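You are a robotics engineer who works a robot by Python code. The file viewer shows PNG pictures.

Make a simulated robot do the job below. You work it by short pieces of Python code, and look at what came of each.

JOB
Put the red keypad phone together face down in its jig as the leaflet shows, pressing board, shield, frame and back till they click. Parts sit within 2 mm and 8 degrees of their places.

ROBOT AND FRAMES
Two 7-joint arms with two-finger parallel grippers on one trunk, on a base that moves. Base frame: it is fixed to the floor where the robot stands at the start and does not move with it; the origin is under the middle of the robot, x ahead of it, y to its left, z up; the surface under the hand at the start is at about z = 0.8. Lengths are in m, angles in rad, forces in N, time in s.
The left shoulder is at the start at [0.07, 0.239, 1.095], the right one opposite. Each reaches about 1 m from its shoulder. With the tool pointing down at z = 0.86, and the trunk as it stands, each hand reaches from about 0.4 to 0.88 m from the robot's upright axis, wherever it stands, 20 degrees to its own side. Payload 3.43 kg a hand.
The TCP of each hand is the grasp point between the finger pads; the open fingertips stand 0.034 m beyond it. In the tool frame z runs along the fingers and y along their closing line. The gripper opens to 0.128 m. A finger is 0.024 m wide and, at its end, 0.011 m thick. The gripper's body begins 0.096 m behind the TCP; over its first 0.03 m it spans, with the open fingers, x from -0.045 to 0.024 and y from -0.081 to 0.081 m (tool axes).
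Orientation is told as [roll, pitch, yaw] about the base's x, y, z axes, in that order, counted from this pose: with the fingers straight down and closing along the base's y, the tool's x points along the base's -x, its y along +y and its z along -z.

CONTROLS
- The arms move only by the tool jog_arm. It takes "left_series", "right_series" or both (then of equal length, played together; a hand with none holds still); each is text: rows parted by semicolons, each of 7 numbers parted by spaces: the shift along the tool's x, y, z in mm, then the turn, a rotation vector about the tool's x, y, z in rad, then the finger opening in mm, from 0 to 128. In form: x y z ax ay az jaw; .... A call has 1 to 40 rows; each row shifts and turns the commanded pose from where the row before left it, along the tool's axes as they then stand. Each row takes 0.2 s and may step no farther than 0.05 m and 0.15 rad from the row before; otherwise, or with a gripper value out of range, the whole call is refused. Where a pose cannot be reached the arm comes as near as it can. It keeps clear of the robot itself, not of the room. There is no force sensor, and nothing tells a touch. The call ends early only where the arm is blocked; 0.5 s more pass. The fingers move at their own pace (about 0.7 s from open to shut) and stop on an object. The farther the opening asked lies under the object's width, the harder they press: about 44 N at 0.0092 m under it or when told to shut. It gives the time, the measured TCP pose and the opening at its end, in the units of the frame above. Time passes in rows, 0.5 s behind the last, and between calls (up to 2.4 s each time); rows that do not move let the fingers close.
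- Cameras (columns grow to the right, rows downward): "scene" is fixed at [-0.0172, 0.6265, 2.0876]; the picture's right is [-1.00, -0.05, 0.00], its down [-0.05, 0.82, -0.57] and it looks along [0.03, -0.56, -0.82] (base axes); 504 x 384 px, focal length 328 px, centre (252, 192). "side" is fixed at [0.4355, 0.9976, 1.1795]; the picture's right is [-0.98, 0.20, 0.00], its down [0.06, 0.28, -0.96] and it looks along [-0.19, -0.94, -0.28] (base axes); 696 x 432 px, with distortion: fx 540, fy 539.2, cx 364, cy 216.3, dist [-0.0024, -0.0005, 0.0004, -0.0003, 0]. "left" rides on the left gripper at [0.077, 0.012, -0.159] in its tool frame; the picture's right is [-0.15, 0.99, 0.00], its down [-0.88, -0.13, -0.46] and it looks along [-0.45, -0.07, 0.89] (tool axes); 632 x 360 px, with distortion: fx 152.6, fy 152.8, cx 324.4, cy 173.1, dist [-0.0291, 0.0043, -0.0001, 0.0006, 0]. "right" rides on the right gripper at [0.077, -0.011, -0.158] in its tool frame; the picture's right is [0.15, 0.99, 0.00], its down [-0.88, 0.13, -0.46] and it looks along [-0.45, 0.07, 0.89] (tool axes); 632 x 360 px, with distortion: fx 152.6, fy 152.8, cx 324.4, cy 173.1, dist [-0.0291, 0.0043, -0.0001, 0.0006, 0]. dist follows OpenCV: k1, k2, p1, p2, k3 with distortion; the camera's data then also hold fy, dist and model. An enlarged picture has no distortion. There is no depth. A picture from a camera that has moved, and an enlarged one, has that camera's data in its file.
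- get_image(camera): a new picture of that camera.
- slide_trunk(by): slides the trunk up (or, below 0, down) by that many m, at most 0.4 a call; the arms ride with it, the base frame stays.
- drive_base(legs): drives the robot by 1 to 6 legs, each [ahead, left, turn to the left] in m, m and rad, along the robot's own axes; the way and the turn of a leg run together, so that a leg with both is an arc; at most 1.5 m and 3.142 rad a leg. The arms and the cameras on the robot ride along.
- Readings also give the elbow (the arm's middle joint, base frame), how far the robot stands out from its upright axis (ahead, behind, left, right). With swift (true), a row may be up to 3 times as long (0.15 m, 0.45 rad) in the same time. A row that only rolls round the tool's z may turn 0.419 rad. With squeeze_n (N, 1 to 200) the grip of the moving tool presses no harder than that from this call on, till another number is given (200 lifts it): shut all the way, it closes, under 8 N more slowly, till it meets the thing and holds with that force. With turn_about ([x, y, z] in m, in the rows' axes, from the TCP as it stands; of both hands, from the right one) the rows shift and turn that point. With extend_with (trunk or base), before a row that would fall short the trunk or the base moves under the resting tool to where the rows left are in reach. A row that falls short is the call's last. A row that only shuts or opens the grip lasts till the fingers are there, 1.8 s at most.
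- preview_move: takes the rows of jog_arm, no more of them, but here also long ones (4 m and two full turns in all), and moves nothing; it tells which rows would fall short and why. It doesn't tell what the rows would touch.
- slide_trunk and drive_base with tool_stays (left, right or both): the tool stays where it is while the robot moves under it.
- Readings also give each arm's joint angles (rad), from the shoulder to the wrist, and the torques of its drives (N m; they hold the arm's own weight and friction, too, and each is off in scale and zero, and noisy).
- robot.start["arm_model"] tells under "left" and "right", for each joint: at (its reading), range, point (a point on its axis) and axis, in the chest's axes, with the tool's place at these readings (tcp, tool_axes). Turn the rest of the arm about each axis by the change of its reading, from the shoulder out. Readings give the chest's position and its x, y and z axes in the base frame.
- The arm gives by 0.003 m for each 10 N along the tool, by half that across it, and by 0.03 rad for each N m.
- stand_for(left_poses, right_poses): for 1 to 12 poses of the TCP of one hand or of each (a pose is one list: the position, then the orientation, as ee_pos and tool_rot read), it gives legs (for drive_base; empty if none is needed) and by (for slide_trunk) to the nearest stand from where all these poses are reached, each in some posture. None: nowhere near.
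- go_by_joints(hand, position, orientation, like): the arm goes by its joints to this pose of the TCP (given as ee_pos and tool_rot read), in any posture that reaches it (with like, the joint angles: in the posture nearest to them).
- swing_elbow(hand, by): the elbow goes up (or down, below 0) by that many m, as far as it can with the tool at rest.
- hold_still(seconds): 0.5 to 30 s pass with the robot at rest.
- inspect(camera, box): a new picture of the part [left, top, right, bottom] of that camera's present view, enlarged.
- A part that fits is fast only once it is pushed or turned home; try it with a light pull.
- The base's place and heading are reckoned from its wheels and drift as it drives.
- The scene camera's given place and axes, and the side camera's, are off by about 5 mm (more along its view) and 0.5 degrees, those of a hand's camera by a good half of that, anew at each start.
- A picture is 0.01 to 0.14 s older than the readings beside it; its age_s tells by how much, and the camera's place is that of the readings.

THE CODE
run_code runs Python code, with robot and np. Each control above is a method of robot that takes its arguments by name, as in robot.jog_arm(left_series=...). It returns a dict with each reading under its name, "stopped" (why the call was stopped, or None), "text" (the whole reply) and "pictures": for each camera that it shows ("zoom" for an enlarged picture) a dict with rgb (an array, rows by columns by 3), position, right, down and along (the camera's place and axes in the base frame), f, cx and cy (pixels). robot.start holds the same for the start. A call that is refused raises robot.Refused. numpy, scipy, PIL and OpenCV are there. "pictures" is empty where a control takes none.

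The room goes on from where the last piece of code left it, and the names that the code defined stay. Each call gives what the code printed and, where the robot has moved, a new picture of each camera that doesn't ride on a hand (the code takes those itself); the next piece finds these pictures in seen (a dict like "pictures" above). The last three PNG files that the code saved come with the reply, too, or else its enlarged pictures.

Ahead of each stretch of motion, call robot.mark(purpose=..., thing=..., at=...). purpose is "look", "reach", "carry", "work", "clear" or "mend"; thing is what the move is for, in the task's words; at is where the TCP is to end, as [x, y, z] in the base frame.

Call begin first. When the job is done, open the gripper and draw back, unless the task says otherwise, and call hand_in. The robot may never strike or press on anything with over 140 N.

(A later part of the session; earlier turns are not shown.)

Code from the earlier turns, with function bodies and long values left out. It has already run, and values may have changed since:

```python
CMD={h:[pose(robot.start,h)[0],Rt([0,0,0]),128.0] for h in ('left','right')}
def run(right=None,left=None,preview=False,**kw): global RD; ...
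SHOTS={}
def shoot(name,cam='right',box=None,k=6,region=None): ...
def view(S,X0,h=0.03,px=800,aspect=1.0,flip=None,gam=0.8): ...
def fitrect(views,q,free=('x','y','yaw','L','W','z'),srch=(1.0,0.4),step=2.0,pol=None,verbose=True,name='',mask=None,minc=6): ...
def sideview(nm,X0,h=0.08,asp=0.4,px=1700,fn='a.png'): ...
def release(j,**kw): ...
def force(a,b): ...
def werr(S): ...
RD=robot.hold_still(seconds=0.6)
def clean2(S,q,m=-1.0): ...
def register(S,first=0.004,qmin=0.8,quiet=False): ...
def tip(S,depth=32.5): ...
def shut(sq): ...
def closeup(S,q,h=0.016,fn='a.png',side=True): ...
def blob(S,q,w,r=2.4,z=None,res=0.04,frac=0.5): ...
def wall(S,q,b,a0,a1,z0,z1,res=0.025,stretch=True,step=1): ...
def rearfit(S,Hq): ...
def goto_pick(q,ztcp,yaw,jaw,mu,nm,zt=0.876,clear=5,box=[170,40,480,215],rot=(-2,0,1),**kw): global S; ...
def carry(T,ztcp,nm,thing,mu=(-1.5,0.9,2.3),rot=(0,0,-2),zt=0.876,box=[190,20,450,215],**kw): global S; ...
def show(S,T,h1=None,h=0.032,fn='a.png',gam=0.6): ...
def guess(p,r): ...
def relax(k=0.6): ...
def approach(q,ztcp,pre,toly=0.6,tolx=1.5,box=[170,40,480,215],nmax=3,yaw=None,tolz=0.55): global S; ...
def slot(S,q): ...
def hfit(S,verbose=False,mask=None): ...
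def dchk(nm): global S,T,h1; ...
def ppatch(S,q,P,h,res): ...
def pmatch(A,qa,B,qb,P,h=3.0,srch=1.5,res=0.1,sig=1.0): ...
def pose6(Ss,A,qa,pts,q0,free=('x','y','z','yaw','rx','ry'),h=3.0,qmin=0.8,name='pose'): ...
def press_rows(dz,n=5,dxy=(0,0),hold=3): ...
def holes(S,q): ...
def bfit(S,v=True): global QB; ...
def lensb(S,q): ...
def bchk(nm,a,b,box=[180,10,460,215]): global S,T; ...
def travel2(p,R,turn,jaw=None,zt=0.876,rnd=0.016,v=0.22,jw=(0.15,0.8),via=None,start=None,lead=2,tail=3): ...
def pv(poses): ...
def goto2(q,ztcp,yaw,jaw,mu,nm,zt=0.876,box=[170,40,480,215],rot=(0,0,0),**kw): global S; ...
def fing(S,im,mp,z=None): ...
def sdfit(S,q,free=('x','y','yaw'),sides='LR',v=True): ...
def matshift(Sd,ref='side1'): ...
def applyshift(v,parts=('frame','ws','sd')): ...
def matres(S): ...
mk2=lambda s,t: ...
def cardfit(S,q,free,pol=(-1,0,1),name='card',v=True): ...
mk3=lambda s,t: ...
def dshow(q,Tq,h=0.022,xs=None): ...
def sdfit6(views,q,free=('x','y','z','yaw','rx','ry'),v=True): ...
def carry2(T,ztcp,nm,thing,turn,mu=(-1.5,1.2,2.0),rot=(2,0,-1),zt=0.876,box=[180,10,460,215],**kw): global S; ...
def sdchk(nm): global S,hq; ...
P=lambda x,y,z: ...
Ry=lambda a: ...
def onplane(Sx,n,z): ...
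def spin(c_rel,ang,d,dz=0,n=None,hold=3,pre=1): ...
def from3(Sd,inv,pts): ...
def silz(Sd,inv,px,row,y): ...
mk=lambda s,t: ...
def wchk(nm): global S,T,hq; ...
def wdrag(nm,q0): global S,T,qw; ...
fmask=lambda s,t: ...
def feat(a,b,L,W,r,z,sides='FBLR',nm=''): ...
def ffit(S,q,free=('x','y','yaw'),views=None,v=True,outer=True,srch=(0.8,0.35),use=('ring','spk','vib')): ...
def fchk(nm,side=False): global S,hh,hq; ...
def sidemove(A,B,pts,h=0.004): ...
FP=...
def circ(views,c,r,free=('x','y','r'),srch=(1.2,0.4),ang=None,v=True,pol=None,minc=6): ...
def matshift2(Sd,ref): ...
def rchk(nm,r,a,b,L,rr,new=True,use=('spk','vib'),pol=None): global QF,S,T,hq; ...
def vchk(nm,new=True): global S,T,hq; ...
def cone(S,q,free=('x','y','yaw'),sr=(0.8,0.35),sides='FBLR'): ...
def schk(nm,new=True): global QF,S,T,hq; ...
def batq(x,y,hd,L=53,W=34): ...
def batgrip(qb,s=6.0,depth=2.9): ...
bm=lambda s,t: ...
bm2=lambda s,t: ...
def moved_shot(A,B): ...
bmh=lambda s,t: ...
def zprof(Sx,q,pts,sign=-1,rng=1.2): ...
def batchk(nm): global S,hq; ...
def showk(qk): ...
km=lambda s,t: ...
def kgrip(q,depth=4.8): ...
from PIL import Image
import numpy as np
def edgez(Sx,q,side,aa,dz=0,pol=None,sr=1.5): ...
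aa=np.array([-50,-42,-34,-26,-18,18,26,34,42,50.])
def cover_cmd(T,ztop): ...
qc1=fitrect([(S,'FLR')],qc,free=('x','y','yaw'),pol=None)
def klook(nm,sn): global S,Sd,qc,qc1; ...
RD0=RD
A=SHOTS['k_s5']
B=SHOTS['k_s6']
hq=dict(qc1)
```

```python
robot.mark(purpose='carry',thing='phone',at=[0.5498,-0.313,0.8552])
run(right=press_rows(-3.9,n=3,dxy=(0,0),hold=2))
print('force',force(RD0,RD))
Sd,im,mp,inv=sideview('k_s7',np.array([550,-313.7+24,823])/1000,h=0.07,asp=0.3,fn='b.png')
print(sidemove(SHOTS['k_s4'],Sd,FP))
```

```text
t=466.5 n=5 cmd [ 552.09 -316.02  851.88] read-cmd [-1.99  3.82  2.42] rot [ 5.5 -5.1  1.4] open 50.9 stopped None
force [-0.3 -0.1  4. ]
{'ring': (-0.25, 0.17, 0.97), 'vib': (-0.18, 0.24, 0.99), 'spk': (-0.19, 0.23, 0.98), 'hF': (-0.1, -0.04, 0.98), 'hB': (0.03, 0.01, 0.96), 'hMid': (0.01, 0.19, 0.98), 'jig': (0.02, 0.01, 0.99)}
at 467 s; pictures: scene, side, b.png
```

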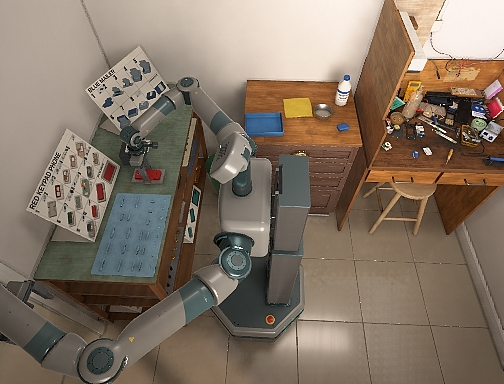

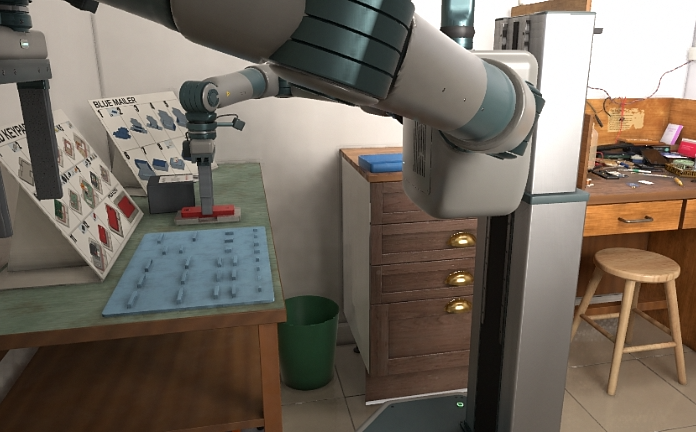

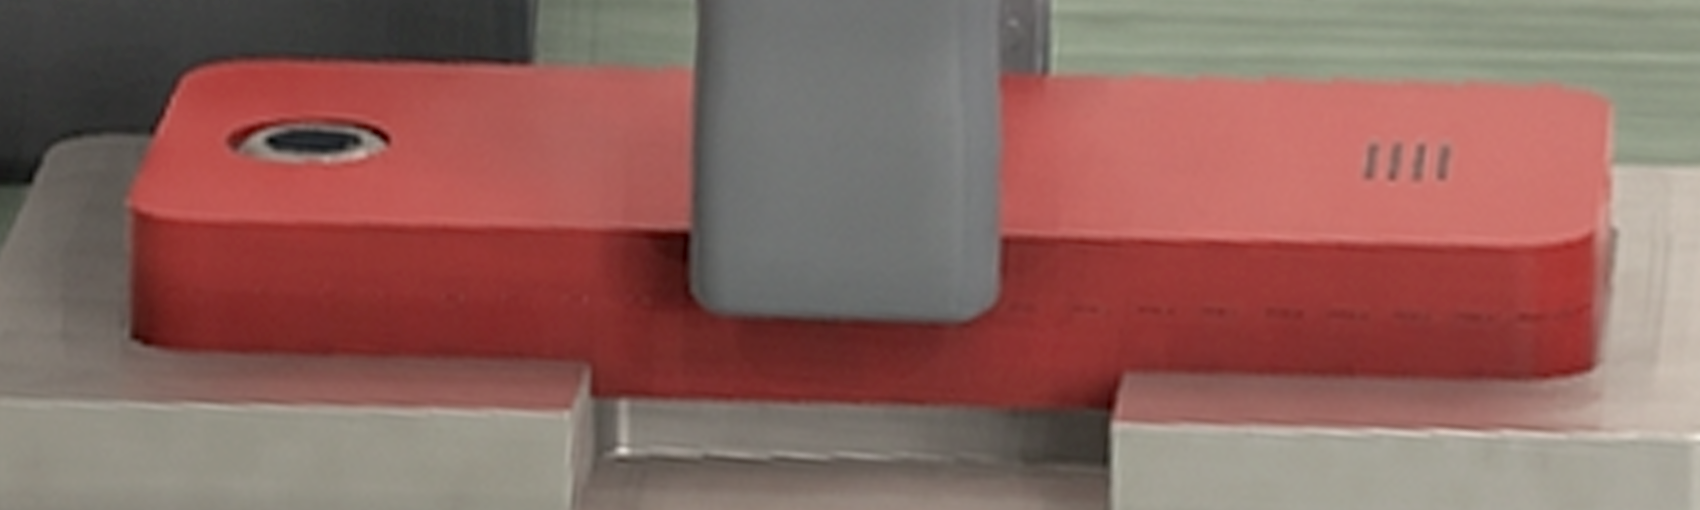

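```python
p,R,j=CMD['right']
end=p+np.array([-0.04,0,0.15])
robot.mark(purpose='clear',thing='phone',at=[float(x) for x in end])
w=[(p,R,66),(p,R,66)]
for u,jw in zip(np.arange(1,9)/8,np.linspace(68,90,8)):
    a=0.5-0.5*np.cos(np.pi*u); b=np.clip((a-0.2)/0.8,0,1)**1.5
    w.append((p+np.array([-0.04*b,0,0.15*a]),R,float(jw)))
print(run(right=w,preview=True)[:400])
release(66)
run(right=w[2:]+[w[-1]]*2)
S=shoot('end',box=[150,10,500,215]); register(S,0.005)
qe=dict(qc1); qe.update(z=825.1,rx=0,ry=0)
qe=fitrect([(S,'FLR')],qe,free=('x','y','yaw'),pol=None,srch=(1.2,0.4))
im,mp,inv=view(S,np.array([qe['x'],qe['y'],qe['z']])/1000,0.09,1100,1.0); Image.fromarray(im).save('a.png')
Sd,im,mp,inv=sideview('end_s',np.array([550,-313.7+24,820])/1000,h=0.085,asp=0.3,fn='b.png')
print(' Ltop',np.round(edgez(Sd,qe,'L',aa),2)); print(' Rtop',np.round(edgez(Sd,qe,'R',aa),2))
print(sidemove(SHOTS['k_s4'],Sd,FP))
r=robot.get_image(camera='right')['pictures']['right']
Image.fromarray(r['rgb']).resize((1896,1080),Image.LANCZOS).save('c.png')
```

```text
every row is in reach
t=467.1 n=1 cmd [ 552.09 -316.02  851.88] read-cmd [-2.49  3.12  1.82] rot [ 5.5 -5.1  1.4] open 65.6 stopped None
t=469.3 n=10 cmd [ 512.09 -316.02 1001.88] read-cmd [-0.39  3.12  2.02] rot [6.4 0.9 2.4] open 89.6 stopped None
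end n 26 median 0.063 bad [] edges {}
end tool [ 510.59 -313.13 1003.07] rpy deg [-0.75 -0.35  0.7 ] err [-1.49  2.89  1.19] [ 7.4 -1.2  1.5]
 x=549.93 y=-314.32 z=825.10 yaw=0.81 rx=0.00 ry=0.00 L=122.00 W=52.00 r=7.00  | end F19:-0.01 L54:-0.04 R54:-0.05
 Ltop [0.03 0.07 0.07 0.05 0.09 0.11 0.1  0.16 0.12 0.08]
 Rtop [0.03 0.04 0.08 0.11 0.12 0.15 0.18 0.19 0.17 0.18]
{'ring': (-0.22, 0.17, 0.97), 'vib': (-0.15, 0.12, 0.98), 'spk': (-0.16, 0.2, 0.98), 'hF': (-0.14, -0.06, 0.97), 'hB': (0.02, -0.0, 0.95), 'hMid': (0.03, 0.19, 0.97), 'jig': (0.08, 0.04, 0.92)}
at 469 s; pictures: scene, side, a.png, b.png, c.png
```

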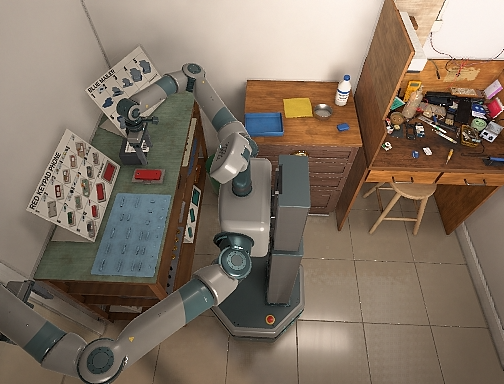

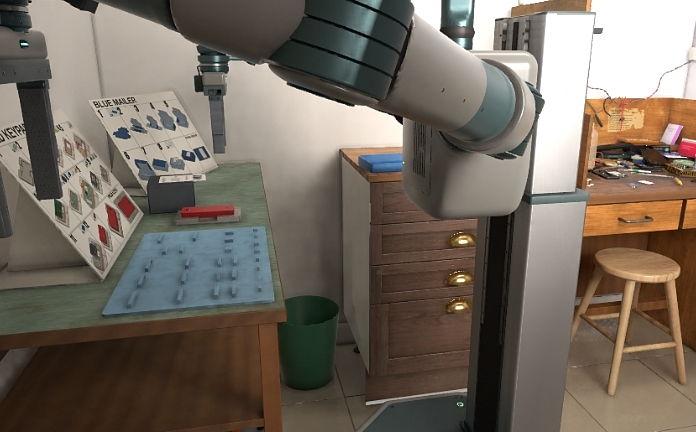

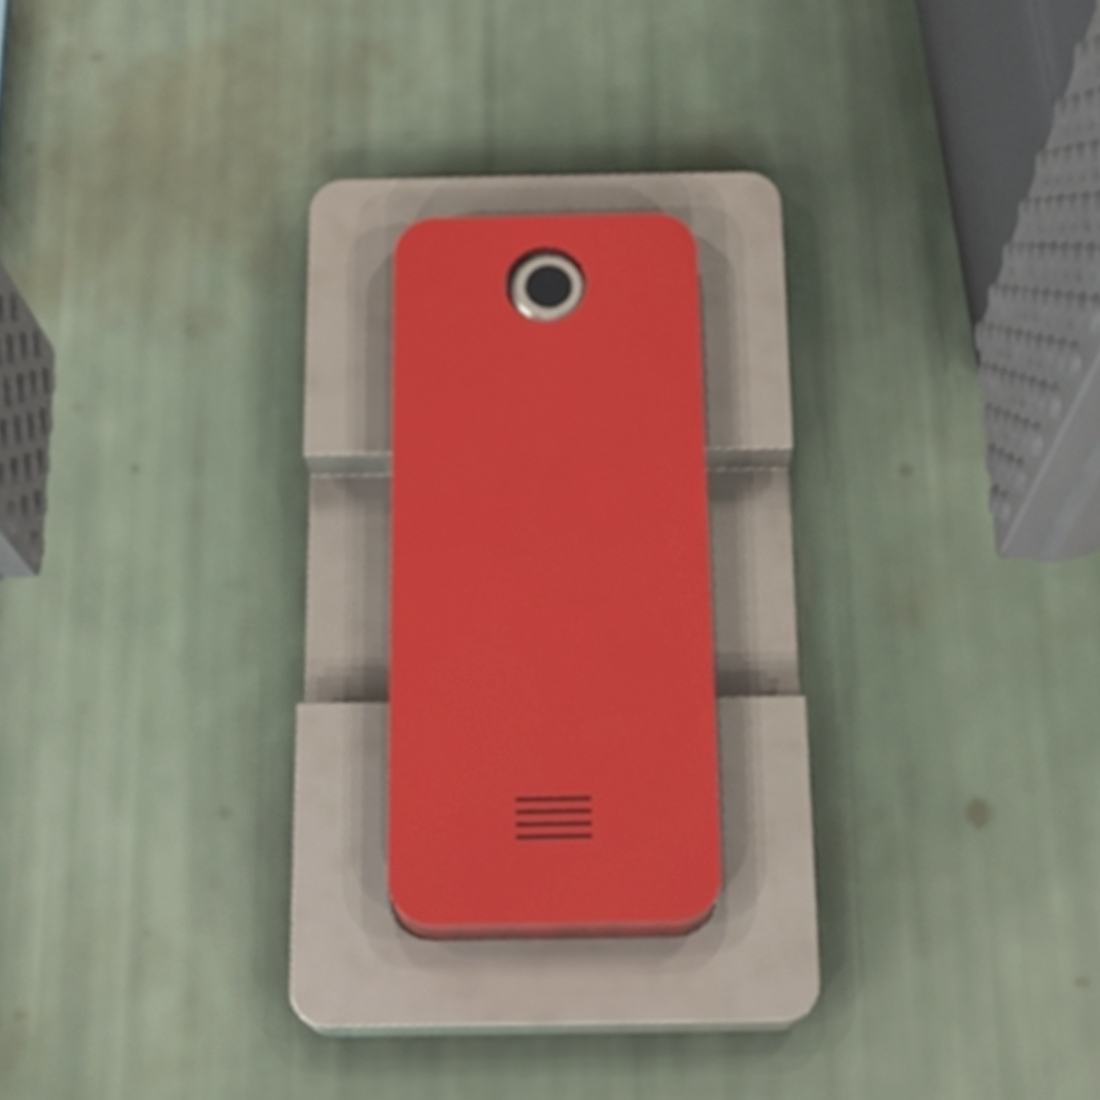

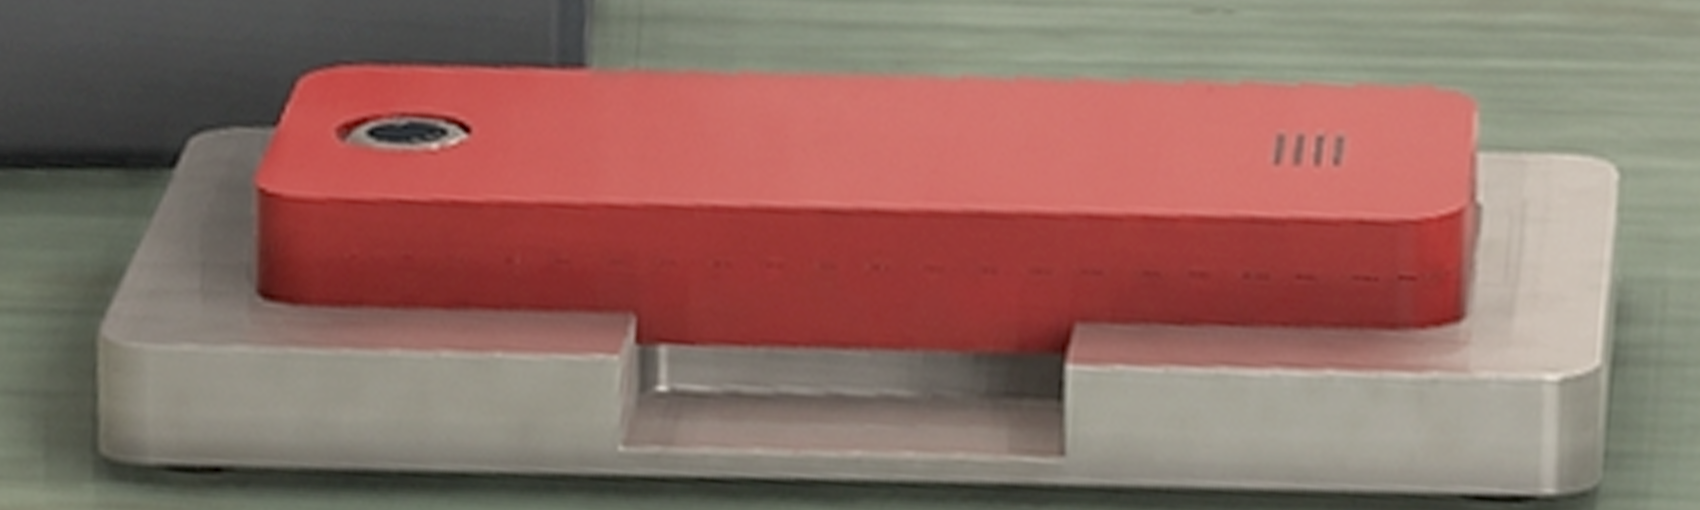

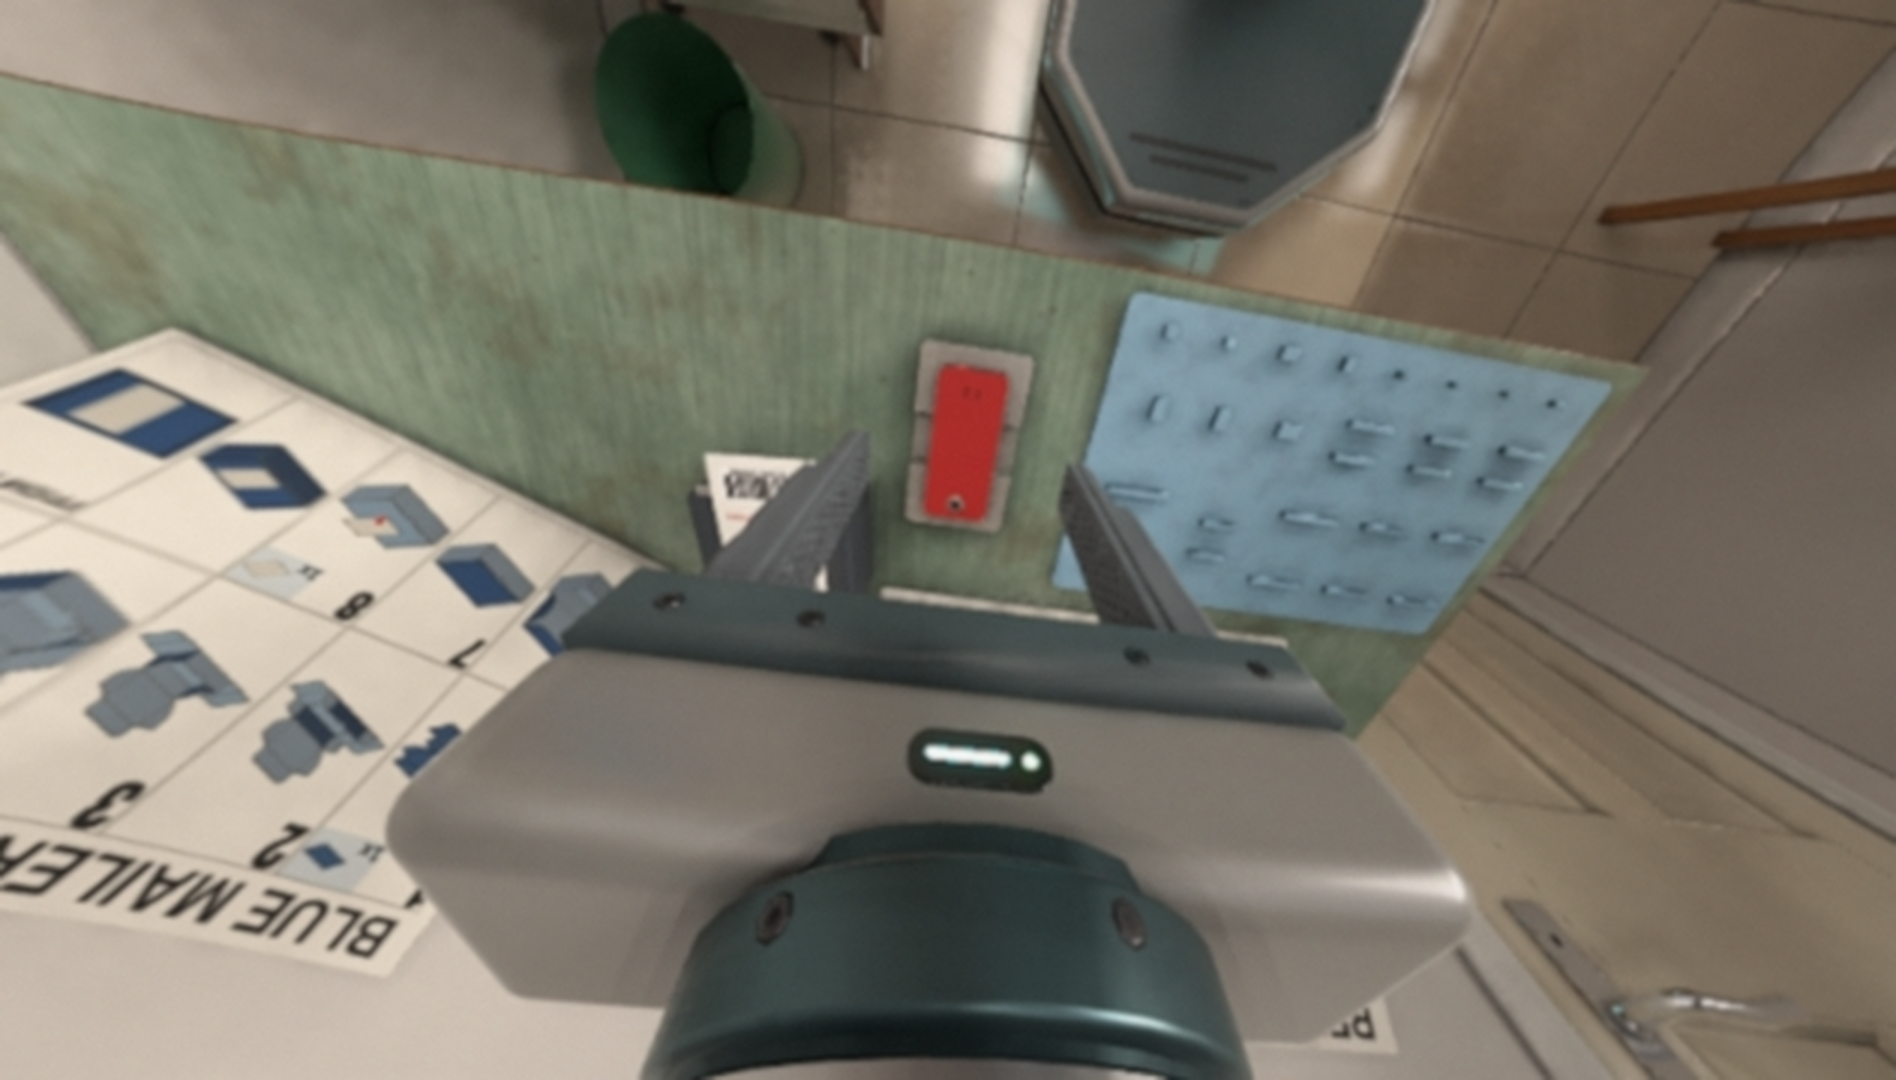

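```python
r=robot.inspect(camera='right',box=[345,90,545,220])['pictures']['zoom']
Image.fromarray(r['rgb']).resize((r['rgb'].shape[1]*2,r['rgb'].shape[0]*2),Image.LANCZOS).save('a.png')
r=robot.inspect(camera='side',box=[90,195,290,325])['pictures']['zoom']
Image.fromarray(r['rgb']).resize((r['rgb'].shape[1]*2,r['rgb'].shape[0]*2),Image.LANCZOS).save('b.png')
```

```text
at 469 s; pictures: a.png, b.png
```

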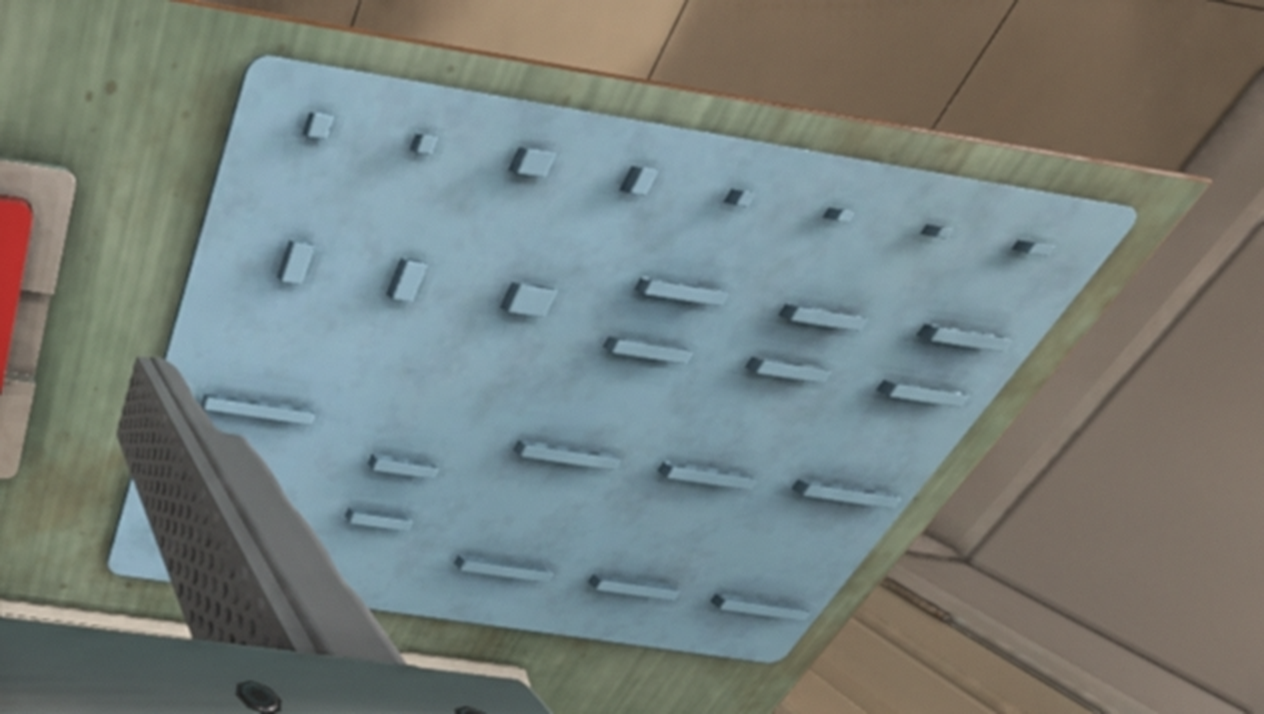

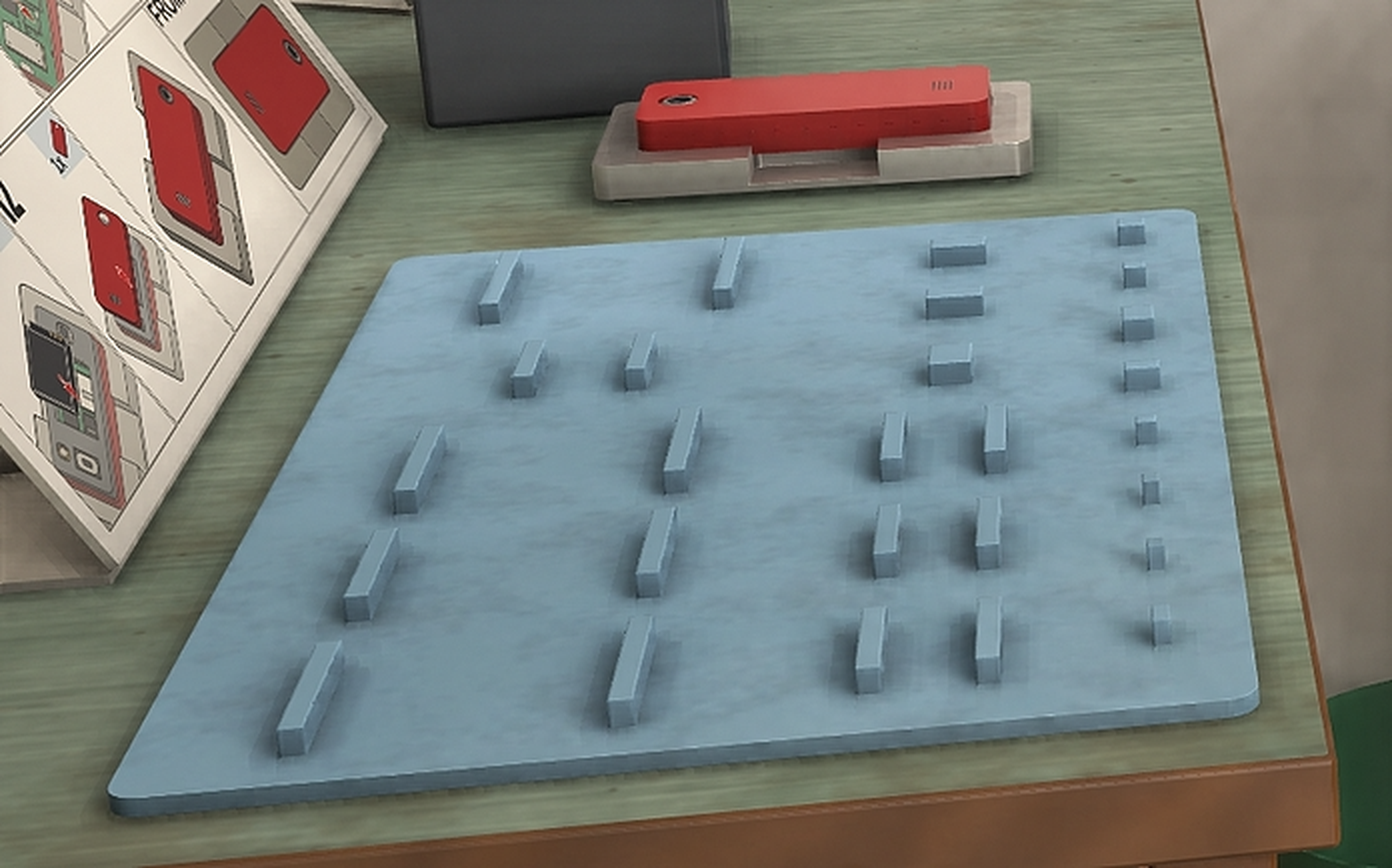

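Request:
hand_in()

```text
Handed in.
```

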